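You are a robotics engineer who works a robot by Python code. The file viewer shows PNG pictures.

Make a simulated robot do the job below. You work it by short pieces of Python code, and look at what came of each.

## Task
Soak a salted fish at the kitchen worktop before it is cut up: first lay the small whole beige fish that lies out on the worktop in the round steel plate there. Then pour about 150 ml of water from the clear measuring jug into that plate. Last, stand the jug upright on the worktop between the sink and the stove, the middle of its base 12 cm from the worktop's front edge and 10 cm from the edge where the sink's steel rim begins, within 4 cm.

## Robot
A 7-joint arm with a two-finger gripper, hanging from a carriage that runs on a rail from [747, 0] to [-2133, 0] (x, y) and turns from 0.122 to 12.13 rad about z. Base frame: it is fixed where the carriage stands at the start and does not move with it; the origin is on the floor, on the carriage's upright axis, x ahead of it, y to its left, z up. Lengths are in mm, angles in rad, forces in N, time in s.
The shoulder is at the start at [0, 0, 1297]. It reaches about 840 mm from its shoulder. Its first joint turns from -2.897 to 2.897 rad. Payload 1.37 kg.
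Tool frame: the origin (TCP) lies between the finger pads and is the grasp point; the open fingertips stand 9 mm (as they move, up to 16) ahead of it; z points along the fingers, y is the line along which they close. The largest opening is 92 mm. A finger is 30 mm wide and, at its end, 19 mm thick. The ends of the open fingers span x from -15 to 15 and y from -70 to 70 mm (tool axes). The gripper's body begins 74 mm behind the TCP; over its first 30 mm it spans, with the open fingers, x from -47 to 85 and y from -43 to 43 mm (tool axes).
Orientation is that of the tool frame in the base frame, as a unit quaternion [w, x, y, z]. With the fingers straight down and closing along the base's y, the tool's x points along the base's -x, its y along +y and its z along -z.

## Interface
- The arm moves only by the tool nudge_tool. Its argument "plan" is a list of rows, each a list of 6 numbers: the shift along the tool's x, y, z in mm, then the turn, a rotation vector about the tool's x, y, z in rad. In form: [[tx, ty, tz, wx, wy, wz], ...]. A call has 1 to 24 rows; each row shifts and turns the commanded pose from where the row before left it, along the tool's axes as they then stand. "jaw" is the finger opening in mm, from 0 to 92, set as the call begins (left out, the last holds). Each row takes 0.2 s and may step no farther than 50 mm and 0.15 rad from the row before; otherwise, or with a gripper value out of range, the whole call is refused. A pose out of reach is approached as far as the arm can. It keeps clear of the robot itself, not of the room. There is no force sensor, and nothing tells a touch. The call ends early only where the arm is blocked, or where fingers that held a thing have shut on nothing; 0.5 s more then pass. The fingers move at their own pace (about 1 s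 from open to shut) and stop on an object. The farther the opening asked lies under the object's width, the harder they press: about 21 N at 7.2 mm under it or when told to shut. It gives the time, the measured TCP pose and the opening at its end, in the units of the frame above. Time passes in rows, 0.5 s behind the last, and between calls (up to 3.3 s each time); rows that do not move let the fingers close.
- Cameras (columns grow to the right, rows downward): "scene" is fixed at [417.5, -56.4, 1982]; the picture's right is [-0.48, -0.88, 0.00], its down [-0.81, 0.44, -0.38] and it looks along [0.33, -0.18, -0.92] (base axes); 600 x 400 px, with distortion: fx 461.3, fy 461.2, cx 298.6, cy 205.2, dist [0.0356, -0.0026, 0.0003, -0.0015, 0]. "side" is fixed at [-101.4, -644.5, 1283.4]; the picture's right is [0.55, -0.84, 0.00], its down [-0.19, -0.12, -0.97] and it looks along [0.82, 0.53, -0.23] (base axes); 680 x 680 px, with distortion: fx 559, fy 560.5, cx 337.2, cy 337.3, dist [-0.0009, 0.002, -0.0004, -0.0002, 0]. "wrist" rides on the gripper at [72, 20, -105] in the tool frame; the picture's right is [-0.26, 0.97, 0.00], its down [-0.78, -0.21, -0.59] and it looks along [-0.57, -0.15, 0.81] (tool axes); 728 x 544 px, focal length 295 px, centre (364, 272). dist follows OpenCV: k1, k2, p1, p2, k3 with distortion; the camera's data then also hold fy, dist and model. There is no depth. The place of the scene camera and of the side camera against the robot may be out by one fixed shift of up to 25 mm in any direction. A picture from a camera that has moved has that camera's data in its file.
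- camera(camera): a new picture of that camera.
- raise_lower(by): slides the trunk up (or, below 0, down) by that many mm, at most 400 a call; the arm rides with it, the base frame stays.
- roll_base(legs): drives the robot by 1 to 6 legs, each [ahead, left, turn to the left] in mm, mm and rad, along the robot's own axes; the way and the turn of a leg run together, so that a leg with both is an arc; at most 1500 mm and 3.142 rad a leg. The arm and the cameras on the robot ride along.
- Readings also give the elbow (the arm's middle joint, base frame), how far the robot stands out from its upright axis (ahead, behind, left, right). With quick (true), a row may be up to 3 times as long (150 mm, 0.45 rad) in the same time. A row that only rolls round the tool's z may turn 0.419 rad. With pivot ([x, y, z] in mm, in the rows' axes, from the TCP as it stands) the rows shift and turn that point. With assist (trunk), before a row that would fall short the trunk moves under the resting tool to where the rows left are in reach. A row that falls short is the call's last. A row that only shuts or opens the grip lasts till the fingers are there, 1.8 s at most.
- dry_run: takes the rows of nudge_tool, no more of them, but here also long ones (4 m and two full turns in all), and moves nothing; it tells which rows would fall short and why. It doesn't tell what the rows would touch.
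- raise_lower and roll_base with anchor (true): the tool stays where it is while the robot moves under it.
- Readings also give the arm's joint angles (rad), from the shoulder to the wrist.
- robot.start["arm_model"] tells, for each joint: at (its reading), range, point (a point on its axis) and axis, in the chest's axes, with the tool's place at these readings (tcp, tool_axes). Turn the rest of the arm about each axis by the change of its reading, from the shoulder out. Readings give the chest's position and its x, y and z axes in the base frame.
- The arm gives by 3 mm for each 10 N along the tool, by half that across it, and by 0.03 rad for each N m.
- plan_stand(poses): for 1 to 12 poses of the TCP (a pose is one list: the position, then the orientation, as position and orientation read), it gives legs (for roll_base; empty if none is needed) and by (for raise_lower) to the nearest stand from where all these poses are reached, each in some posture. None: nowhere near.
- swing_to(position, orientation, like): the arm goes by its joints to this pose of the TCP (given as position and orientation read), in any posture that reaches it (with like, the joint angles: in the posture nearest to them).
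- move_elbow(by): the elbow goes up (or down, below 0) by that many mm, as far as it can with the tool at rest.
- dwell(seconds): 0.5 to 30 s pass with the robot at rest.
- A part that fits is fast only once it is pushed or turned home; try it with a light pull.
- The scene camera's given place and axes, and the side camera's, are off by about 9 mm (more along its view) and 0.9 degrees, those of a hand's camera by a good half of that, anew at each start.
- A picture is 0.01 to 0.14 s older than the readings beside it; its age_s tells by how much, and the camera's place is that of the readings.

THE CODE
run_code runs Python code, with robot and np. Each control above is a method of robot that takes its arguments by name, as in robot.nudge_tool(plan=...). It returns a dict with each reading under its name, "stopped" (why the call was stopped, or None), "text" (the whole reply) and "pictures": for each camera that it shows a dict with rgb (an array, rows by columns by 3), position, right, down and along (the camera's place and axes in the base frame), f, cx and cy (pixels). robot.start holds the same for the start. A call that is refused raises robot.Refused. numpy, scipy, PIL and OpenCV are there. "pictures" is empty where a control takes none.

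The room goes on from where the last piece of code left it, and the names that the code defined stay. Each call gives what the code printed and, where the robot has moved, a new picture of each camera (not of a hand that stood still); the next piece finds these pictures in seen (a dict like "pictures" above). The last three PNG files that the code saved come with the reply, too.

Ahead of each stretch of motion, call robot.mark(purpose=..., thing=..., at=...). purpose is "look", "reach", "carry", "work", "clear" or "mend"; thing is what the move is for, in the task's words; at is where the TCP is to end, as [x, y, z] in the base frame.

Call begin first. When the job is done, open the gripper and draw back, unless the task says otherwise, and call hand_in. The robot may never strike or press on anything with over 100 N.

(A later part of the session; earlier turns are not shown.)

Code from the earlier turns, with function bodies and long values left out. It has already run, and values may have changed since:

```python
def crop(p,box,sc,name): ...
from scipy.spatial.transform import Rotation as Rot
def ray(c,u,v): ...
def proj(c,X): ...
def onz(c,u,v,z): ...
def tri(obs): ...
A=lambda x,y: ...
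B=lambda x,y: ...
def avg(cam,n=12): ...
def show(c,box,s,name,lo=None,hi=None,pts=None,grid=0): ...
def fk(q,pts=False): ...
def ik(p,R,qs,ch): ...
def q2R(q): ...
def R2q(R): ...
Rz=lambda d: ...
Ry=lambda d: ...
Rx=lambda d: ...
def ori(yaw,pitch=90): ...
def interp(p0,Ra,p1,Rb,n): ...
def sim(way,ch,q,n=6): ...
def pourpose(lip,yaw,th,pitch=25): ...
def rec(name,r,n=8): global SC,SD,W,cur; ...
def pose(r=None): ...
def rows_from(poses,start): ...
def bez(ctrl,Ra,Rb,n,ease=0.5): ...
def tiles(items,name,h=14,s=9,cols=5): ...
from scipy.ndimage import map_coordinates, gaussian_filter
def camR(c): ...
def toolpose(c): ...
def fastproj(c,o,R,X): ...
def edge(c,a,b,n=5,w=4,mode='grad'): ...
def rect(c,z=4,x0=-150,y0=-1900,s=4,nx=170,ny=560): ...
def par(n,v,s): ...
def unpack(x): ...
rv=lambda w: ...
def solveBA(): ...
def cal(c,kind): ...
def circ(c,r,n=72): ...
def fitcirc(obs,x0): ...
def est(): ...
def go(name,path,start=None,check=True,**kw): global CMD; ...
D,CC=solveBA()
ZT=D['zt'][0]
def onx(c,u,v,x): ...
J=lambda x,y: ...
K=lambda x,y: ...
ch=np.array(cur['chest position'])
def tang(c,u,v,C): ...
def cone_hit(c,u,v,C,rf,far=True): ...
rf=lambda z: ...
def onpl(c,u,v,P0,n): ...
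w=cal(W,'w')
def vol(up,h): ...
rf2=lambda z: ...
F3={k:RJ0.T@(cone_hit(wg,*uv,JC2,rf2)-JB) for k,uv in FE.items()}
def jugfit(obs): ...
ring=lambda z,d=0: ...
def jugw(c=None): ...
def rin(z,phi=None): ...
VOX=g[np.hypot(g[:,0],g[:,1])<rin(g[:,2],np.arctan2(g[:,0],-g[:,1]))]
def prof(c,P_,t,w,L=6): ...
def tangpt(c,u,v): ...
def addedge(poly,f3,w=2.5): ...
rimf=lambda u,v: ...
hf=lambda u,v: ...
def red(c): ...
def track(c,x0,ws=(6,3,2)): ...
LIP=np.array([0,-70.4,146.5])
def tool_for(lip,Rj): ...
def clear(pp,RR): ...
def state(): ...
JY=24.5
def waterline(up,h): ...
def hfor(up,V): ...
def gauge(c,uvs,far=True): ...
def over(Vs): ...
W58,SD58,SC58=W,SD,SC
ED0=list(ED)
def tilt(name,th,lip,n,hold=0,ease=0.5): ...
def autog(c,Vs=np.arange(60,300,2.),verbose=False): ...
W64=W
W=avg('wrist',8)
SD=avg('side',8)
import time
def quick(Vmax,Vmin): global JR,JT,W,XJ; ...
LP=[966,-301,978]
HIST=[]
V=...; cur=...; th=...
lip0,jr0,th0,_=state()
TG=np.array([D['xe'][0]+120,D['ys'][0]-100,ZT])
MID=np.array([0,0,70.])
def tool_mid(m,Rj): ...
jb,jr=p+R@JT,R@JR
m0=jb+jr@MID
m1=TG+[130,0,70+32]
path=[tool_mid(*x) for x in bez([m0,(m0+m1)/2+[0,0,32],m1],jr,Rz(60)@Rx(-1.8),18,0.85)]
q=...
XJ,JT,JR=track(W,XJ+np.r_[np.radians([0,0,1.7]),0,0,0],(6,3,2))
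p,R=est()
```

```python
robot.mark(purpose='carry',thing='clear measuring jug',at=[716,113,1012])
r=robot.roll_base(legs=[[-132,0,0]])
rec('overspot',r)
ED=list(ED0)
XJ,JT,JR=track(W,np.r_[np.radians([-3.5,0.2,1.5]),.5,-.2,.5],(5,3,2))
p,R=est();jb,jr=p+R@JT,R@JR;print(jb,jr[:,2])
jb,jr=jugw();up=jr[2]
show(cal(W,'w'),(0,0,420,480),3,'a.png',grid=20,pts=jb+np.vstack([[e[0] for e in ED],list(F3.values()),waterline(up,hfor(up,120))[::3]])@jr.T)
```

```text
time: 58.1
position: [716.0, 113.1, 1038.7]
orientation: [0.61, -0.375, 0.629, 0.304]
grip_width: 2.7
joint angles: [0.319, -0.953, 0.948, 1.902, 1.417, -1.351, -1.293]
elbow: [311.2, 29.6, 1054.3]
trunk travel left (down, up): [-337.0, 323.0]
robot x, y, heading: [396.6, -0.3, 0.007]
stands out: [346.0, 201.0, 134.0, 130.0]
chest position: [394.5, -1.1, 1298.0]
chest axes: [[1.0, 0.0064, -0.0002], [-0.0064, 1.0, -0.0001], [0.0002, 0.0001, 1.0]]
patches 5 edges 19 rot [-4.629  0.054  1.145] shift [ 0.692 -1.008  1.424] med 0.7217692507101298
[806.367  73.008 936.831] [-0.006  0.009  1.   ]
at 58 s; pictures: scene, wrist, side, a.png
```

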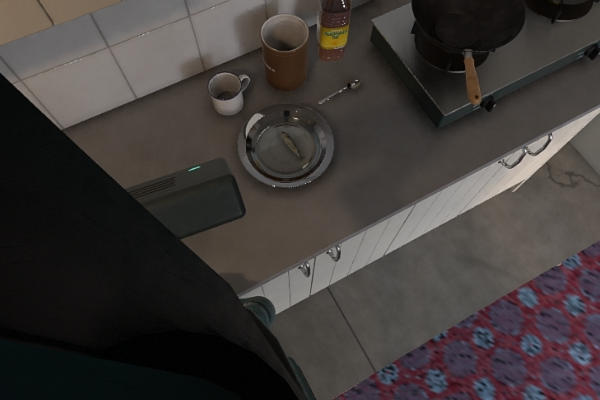

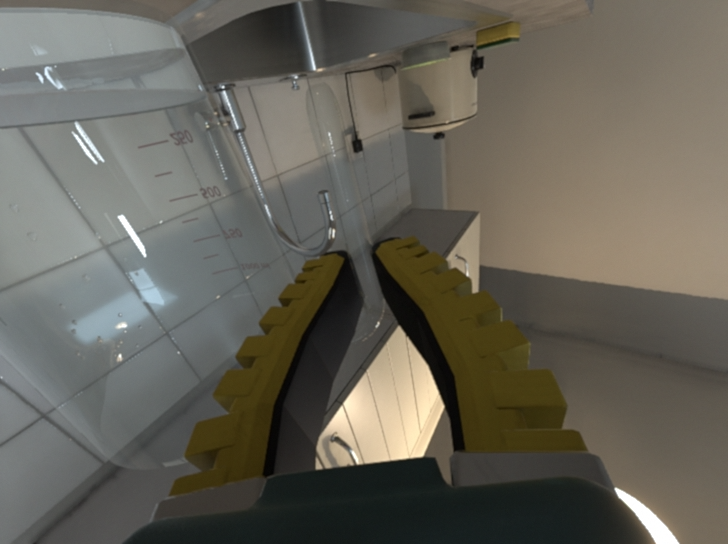

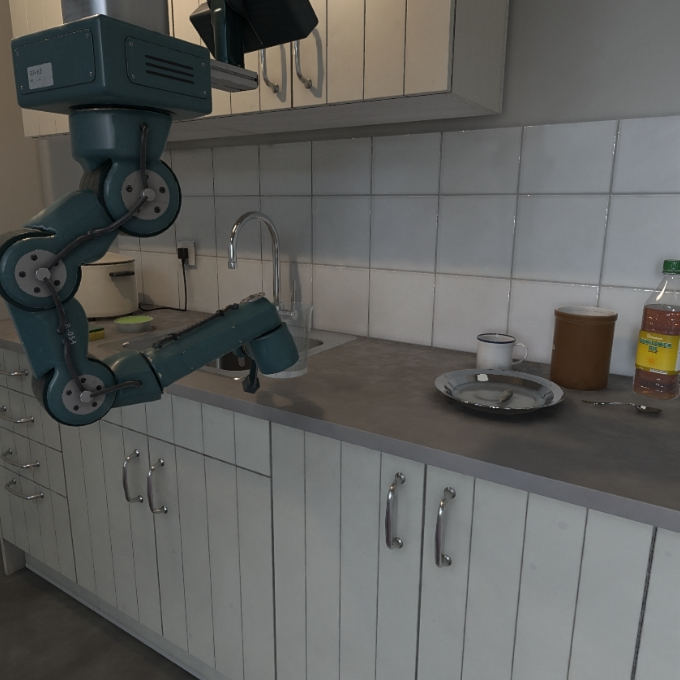

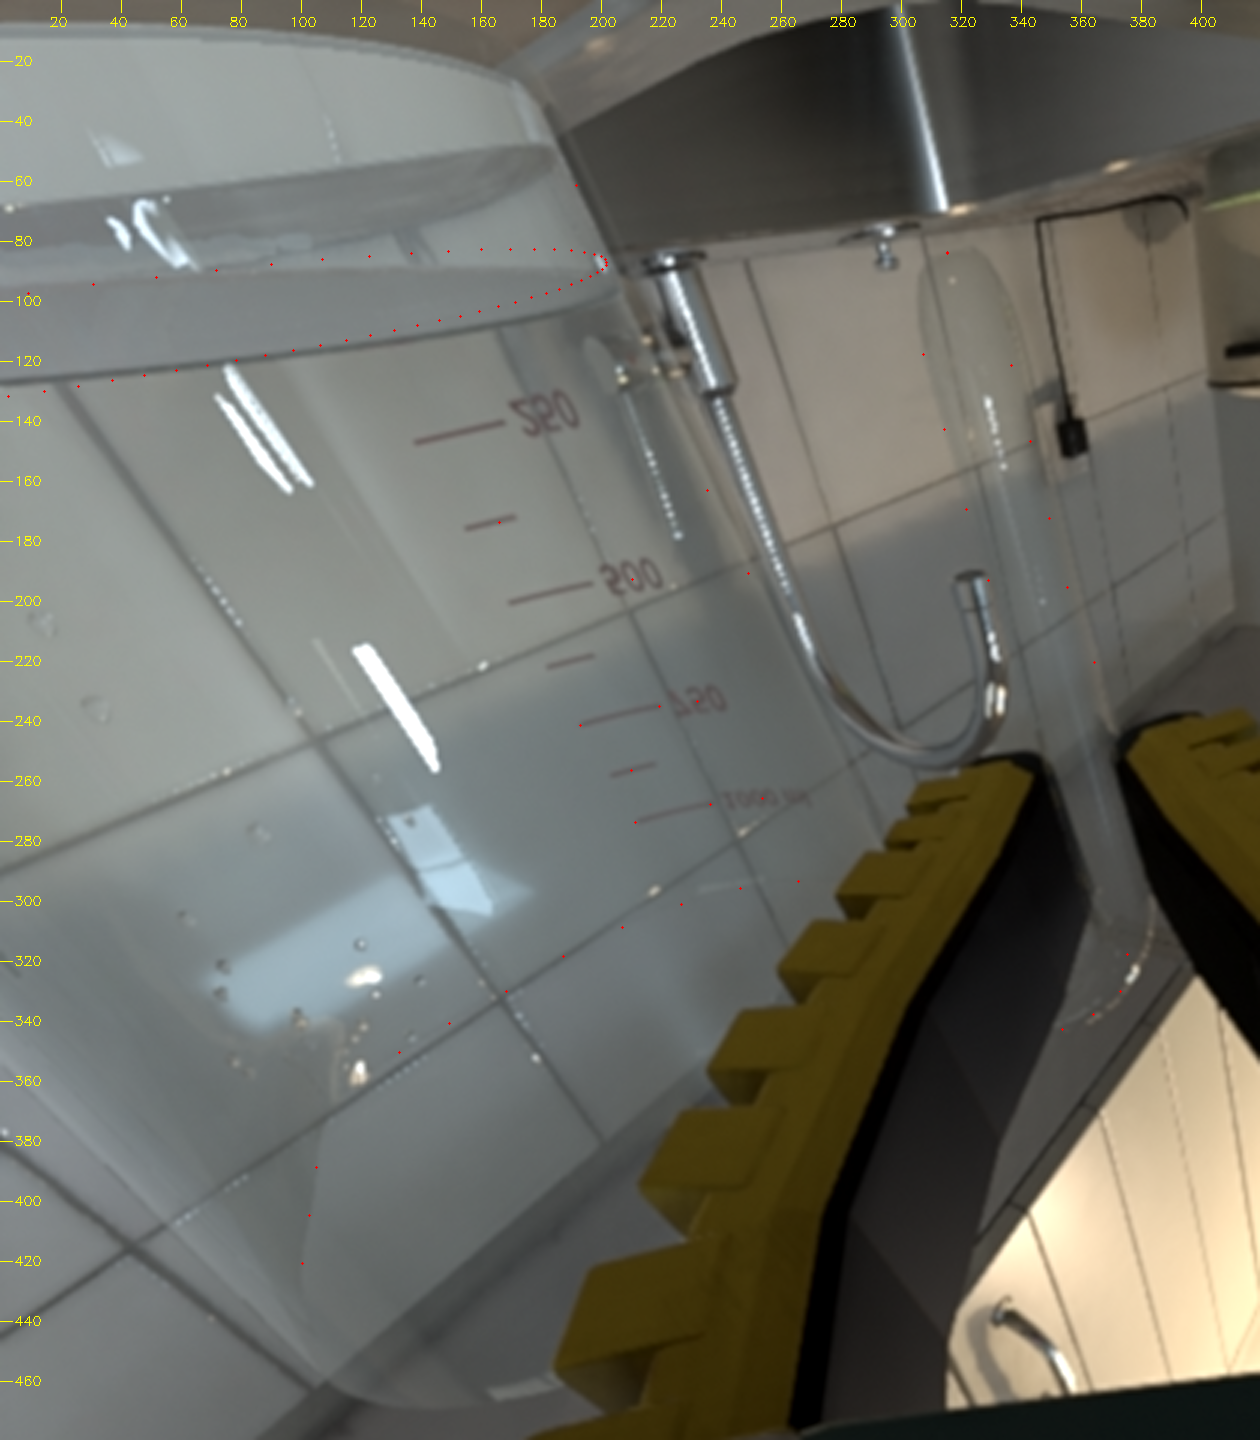

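```python
p,R=est()
robot.mark(purpose='carry',thing='clear measuring jug',at=[716,113,1011])
go('setdown',bez([p,p-[0.5,0,27.7]],R,R,7,0.9))
XJ,JT,JR=track(W,XJ,(4,2))
p,R=est();print(p+R@JT,(R@JR)[:,2])
if abs((p+R@JT)[2]-ZT)<3:
    robot.mark(purpose='clear',thing='clear measuring jug',at=[round(float(x)) for x in p-R[:,2]*100])
    r=robot.nudge_tool(plan=[[0]*6],jaw=21)
    rec('jugreleased',r)
    XJ,JT,JR=track(W,XJ,(6,3,2));p,R=est();print(p+R@JT,(R@JR)[:,2])
show(SD,(220,280,340,410),7,'b.png',grid=10)
```

```text
time: 59.9
position: [714.3, 112.4, 1012.5]
orientation: [0.612, -0.376, 0.626, 0.303]
grip_width: 2.7
joint angles: [0.326, -0.922, 0.895, 1.848, 1.442, -1.346, -1.377]
elbow: [306.3, 27.4, 1046.6]
joints allow a turn about the tool's z of: [4.363, -1.745]
trunk travel left (down, up): [-337.0, 323.0]
robot x, y, heading: [393.2, -0.9, 0.009]
stands out: [346.0, 198.0, 135.0, 128.0]
chest position: [394.1, -0.9, 1298.1]
chest axes: [[1.0, 0.0064, 0.0], [-0.0064, 1.0, 0.0001], [0.0, -0.0001, 1.0]]
patches 5 edges 22 rot [-3.135 -0.043  0.914] shift [ 1.285 -0.331  1.01 ] med 0.4505641622167408
[804.739  70.892 911.548] [-0.02   0.008  1.   ]
time: 60.4
position: [714.5, 113.4, 1012.1]
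orientation: [0.61, -0.375, 0.627, 0.306]
grip_width: 22.4
joint angles: [0.325, -0.92, 0.894, 1.847, 1.438, -1.346, -1.374]
elbow: [306.3, 27.4, 1046.6]
joints allow a turn about the tool's z of: [4.363, -1.745]
trunk travel left (down, up): [-337.0, 323.0]
robot x, y, heading: [393.3, -0.9, 0.009]
stands out: [352.0, 198.0, 139.0, 128.0]
chest position: [394.1, -1.0, 1297.9]
chest axes: [[1.0, 0.0064, 0.0], [-0.0064, 1.0, 0.0], [0.0, 0.0, 1.0]]
patches 5 edges 19 rot [-1.233 -1.836  1.147] shift [ 0.689 -0.483  4.624] med 0.7732220707020847
[805.933  74.568 909.554] [-0.03  -0.023  0.999]
at 60 s; pictures: scene, wrist, side, b.png
```

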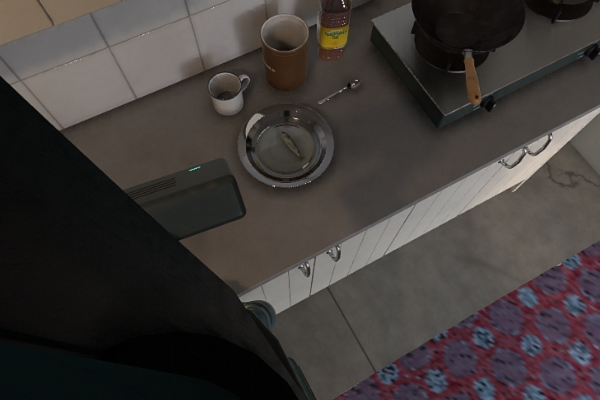

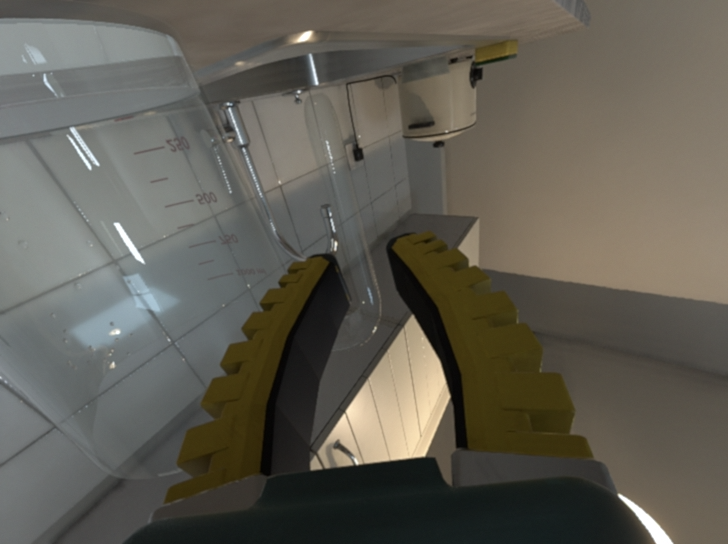

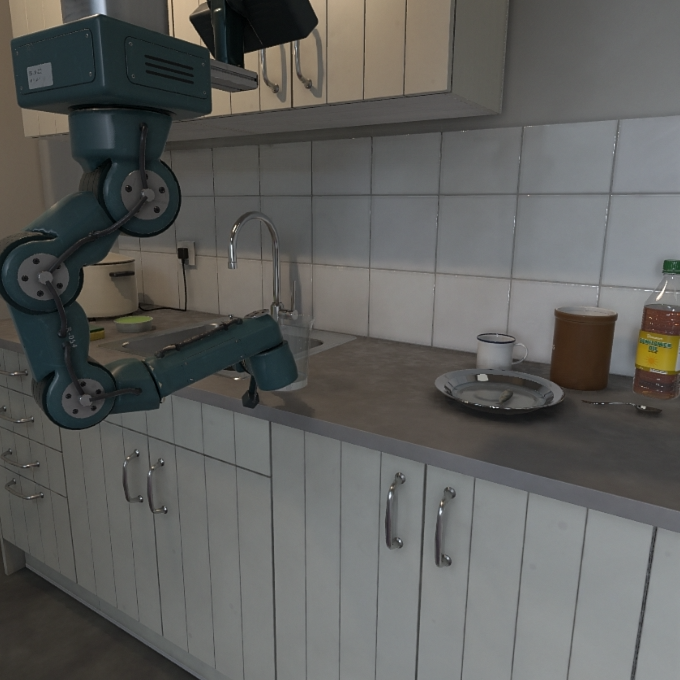

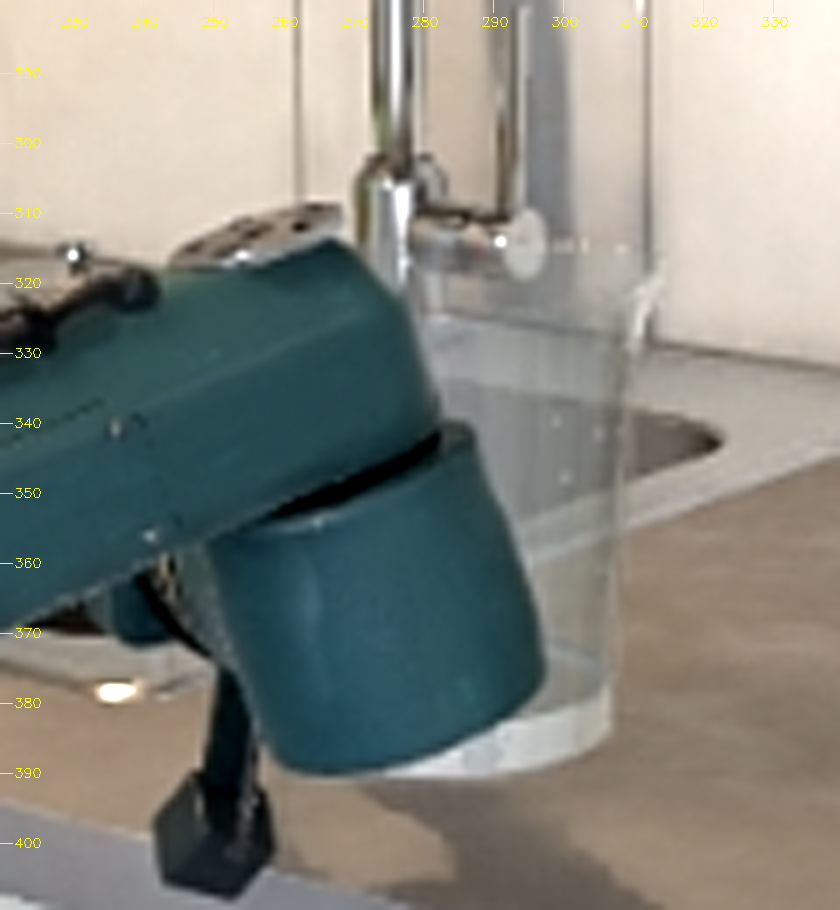

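```python
p,R=est()
e1=p-R[:,2]*95;e2=p-R[:,2]*165+R[:,1]*15+[0,0,5]
pa=bez([p,e1],R,R,5,0.5);pb=bez([e1,e2],R,R,4,0.3)
d=robot.dry_run(plan=rows_from(pa+pb,(p,R)));print(d['text'])
assert 'every row is in reach' in d['text']
robot.mark(purpose='clear',thing='clear measuring jug',at=[round(float(x)) for x in e2])
go(None,pa,start=(p,R),check=False)
go('done',pb,start=pa[-1],check=False,jaw=92)
w=cal(W,'w')
fin=np.vstack([circ([*TG[:2],1057],58.5),circ([*TG[:2],914],48.5),circ([*TG[:2],910.5+hfor(np.array([0,0,1.]),120)],49.3)])
show(w,(60,0,460,330),3.5,'a.png',grid=20,pts=fin)
show(cal(SD,'sd'),(200,280,600,450),3.5,'b.png',grid=20,pts=fin)
show(SC,(150,40,400,240),5,'c.png',grid=20)
```

```text
would fall short: row 8, 9 (row 8: joint 6 at its end (1 is at the shoulder); short by 15.0 mm and 0.0 rad; the last pose is in reach with the trunk moved by -150.0 mm; with assist the robot looks for a place from which the rows are in reach)
Traceback (most recent call last):
  File "code36", line 6, in <module>
    assert 'every row is in reach' in d['text']
           ^^^^^^^^^^^^^^^^^^^^^^^^^^^^^^^^^^^^
AssertionError
at 60 s; pictures: scene, wrist, side
```

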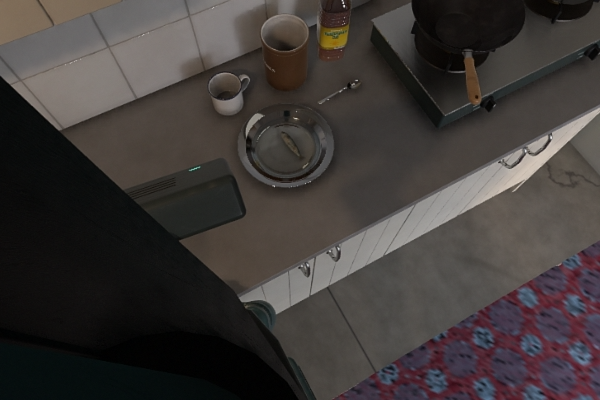

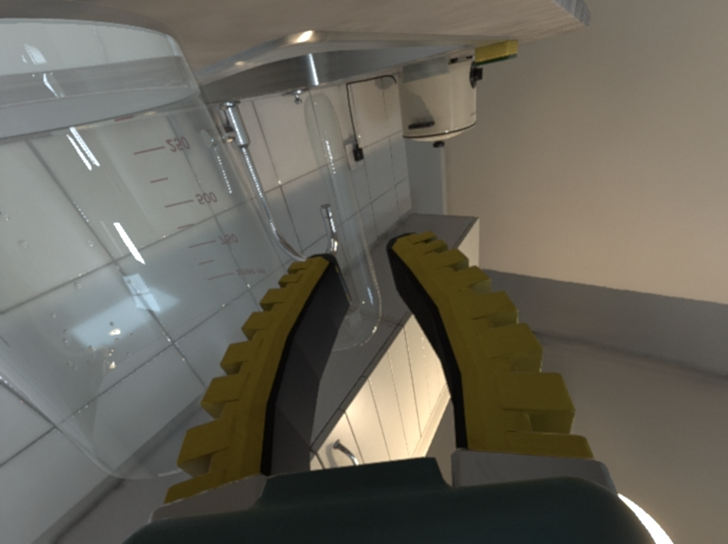

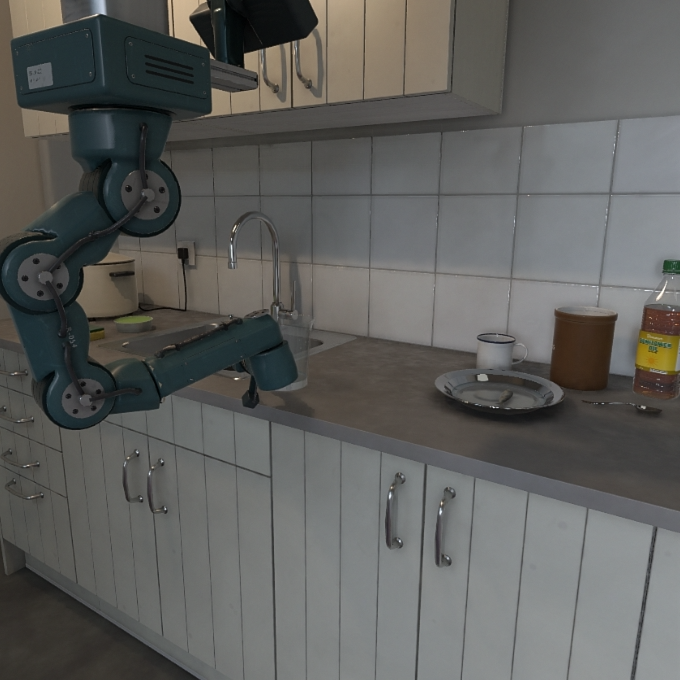

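```python
pb=bez([e1,e2],R,Rz(-16)@R,4,0.3)
d=robot.dry_run(plan=rows_from(pa+pb,(p,R)));print(d['text'])
assert 'every row is in reach' in d['text']
robot.mark(purpose='clear',thing='clear measuring jug',at=[round(float(x)) for x in e2])
go(None,pa,start=(p,R),check=False)
go('done',pb,start=pa[-1],check=False,jaw=92)
w=cal(W,'w')
fin=np.vstack([circ([*TG[:2],1057],58.5),circ([*TG[:2],914],48.5),circ([*TG[:2],910.5+hfor(np.array([0,0,1.]),120)],49.3)])
show(w,(100,0,500,330),3.5,'a.png',grid=20,pts=fin)
show(cal(SD,'sd'),(200,280,600,450),3.5,'b.png',grid=20,pts=fin)
show(SC,(150,40,400,240),5,'c.png',grid=20)
```

```text
every row is in reach
time: 63.6
position: [613.5, -18.4, 1026.5]
orientation: [0.646, -0.284, 0.676, 0.215]
grip_width: 91.6
joint angles: [1.29, -1.089, 0.89, 2.014, 1.602, -2.005, -1.41]
elbow: [359.5, 127.8, 1066.5]
joints allow a turn about the tool's z of: [4.363, -1.745]
trunk travel left (down, up): [-337.0, 323.0]
robot x, y, heading: [393.3, -0.9, 0.009]
stands out: [303.0, 103.0, 209.0, 219.0]
chest position: [394.2, -1.1, 1298.0]
chest axes: [[1.0, 0.0064, 0.0], [-0.0064, 1.0, 0.0], [0.0, 0.0, 1.0]]
at 64 s; pictures: scene, wrist, side, a.png, b.png, c.png
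```

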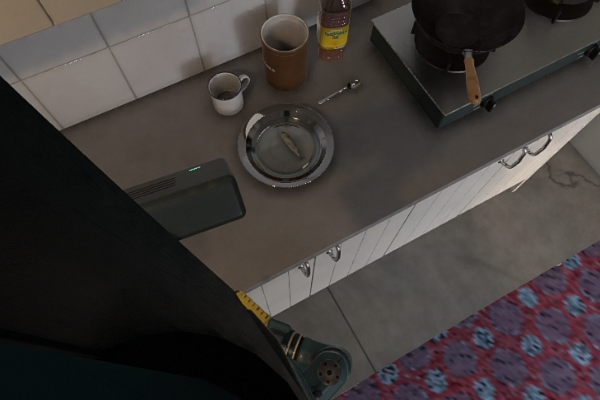

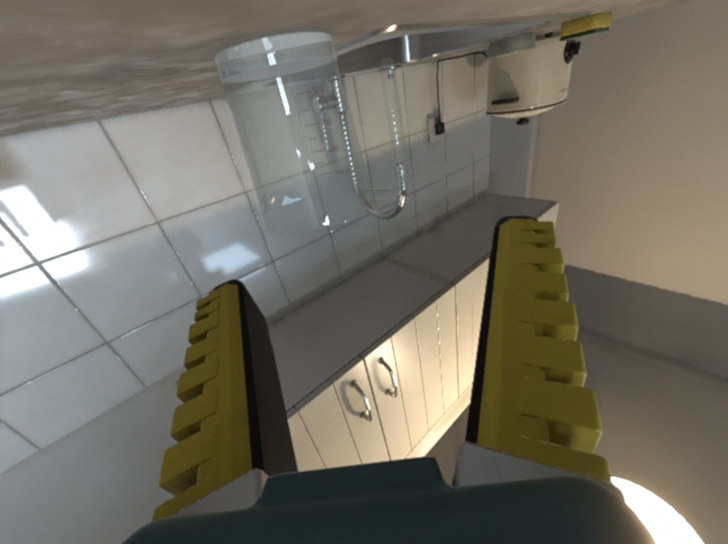

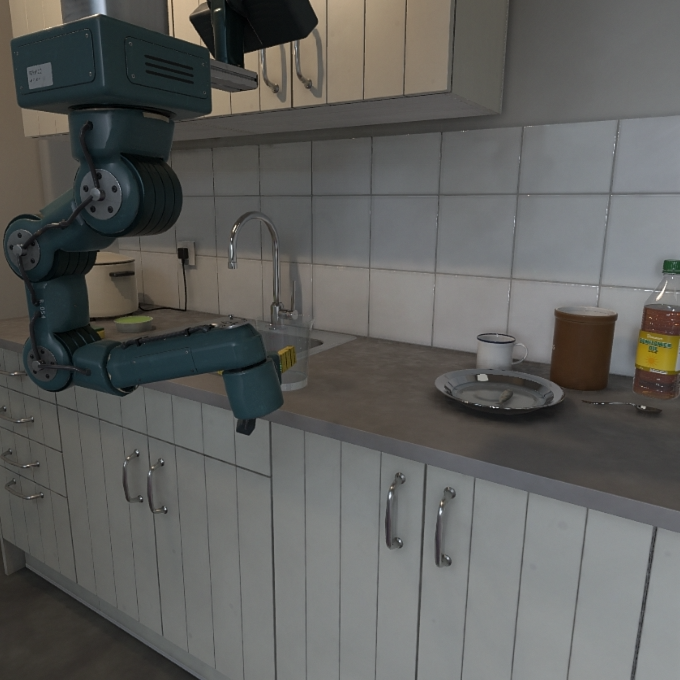

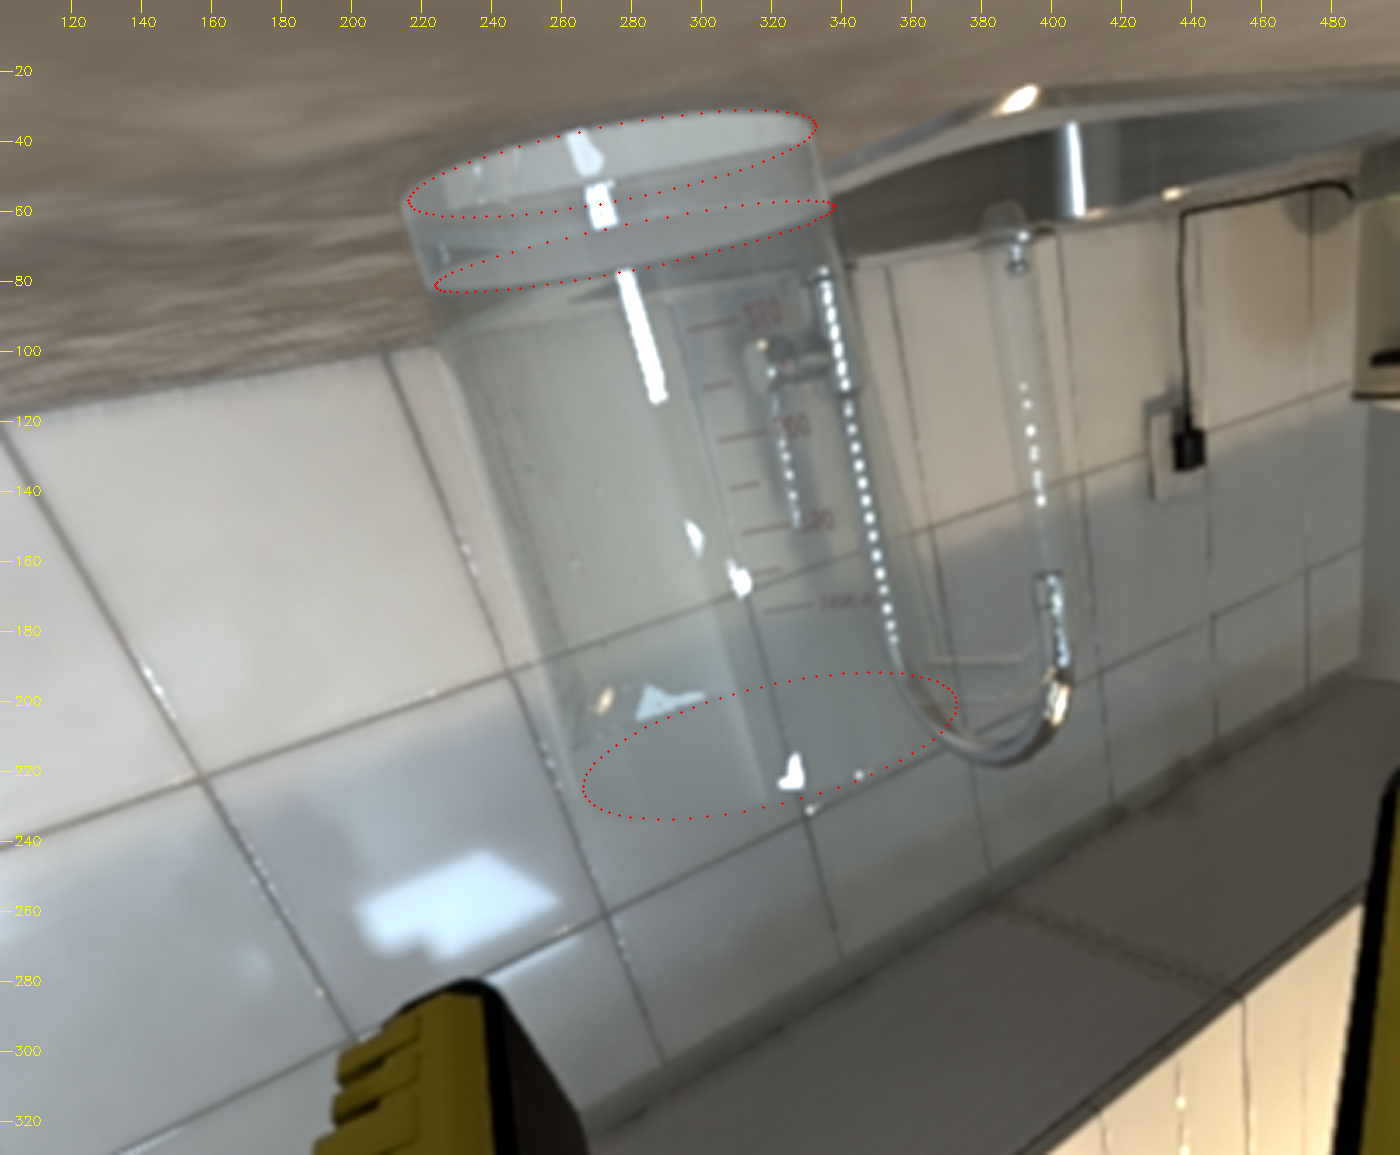

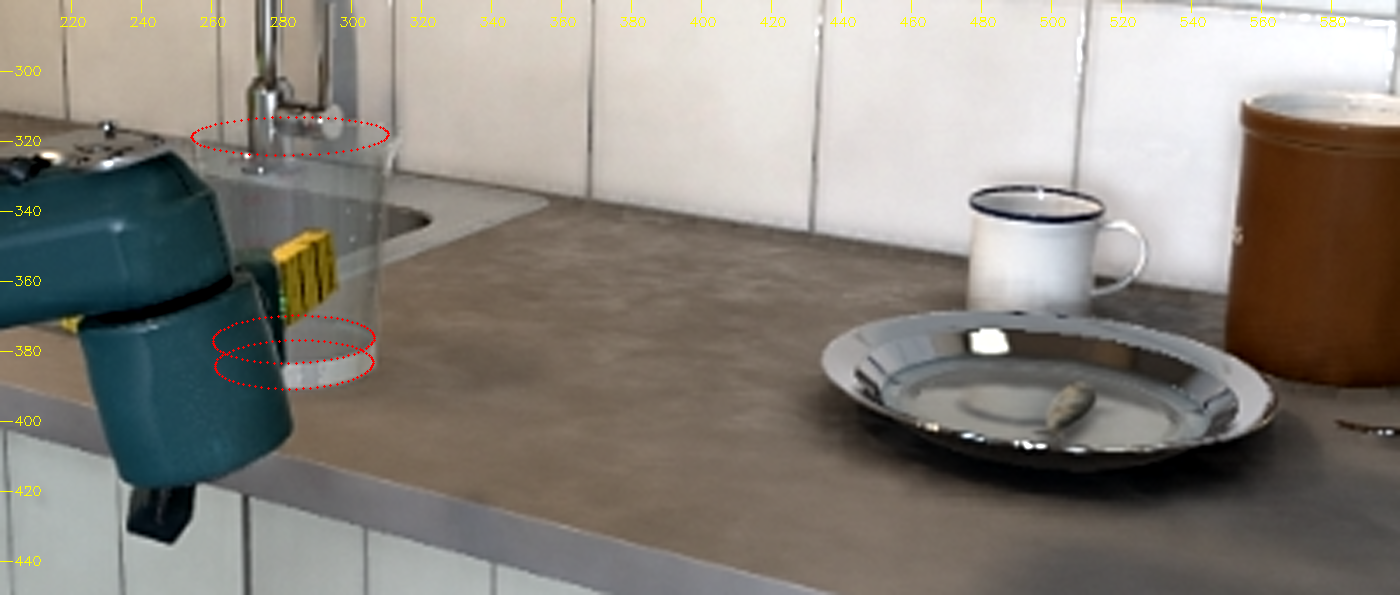

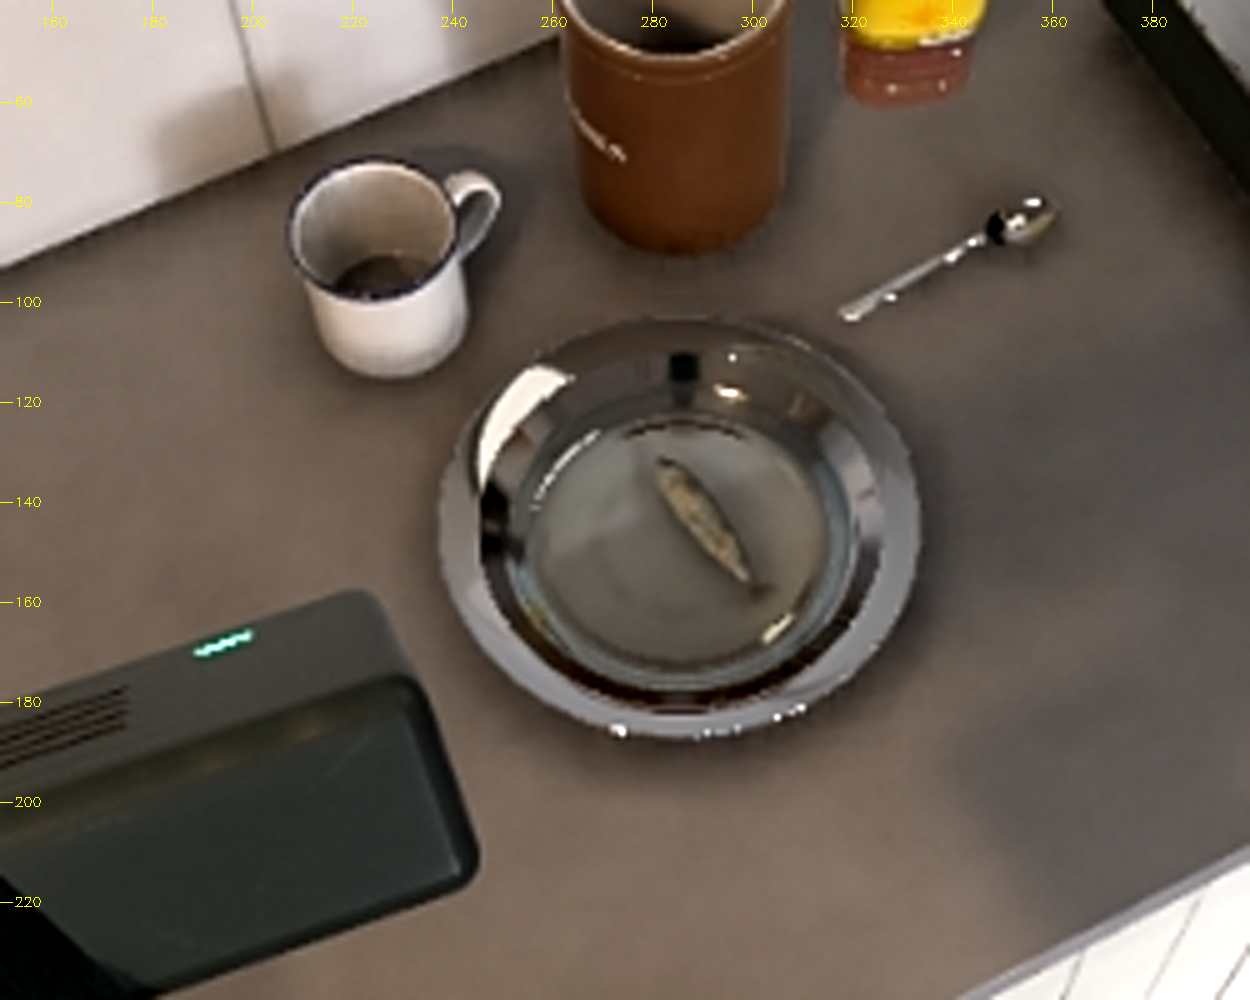

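Request:
hand_in()

```text
Handed in.
```

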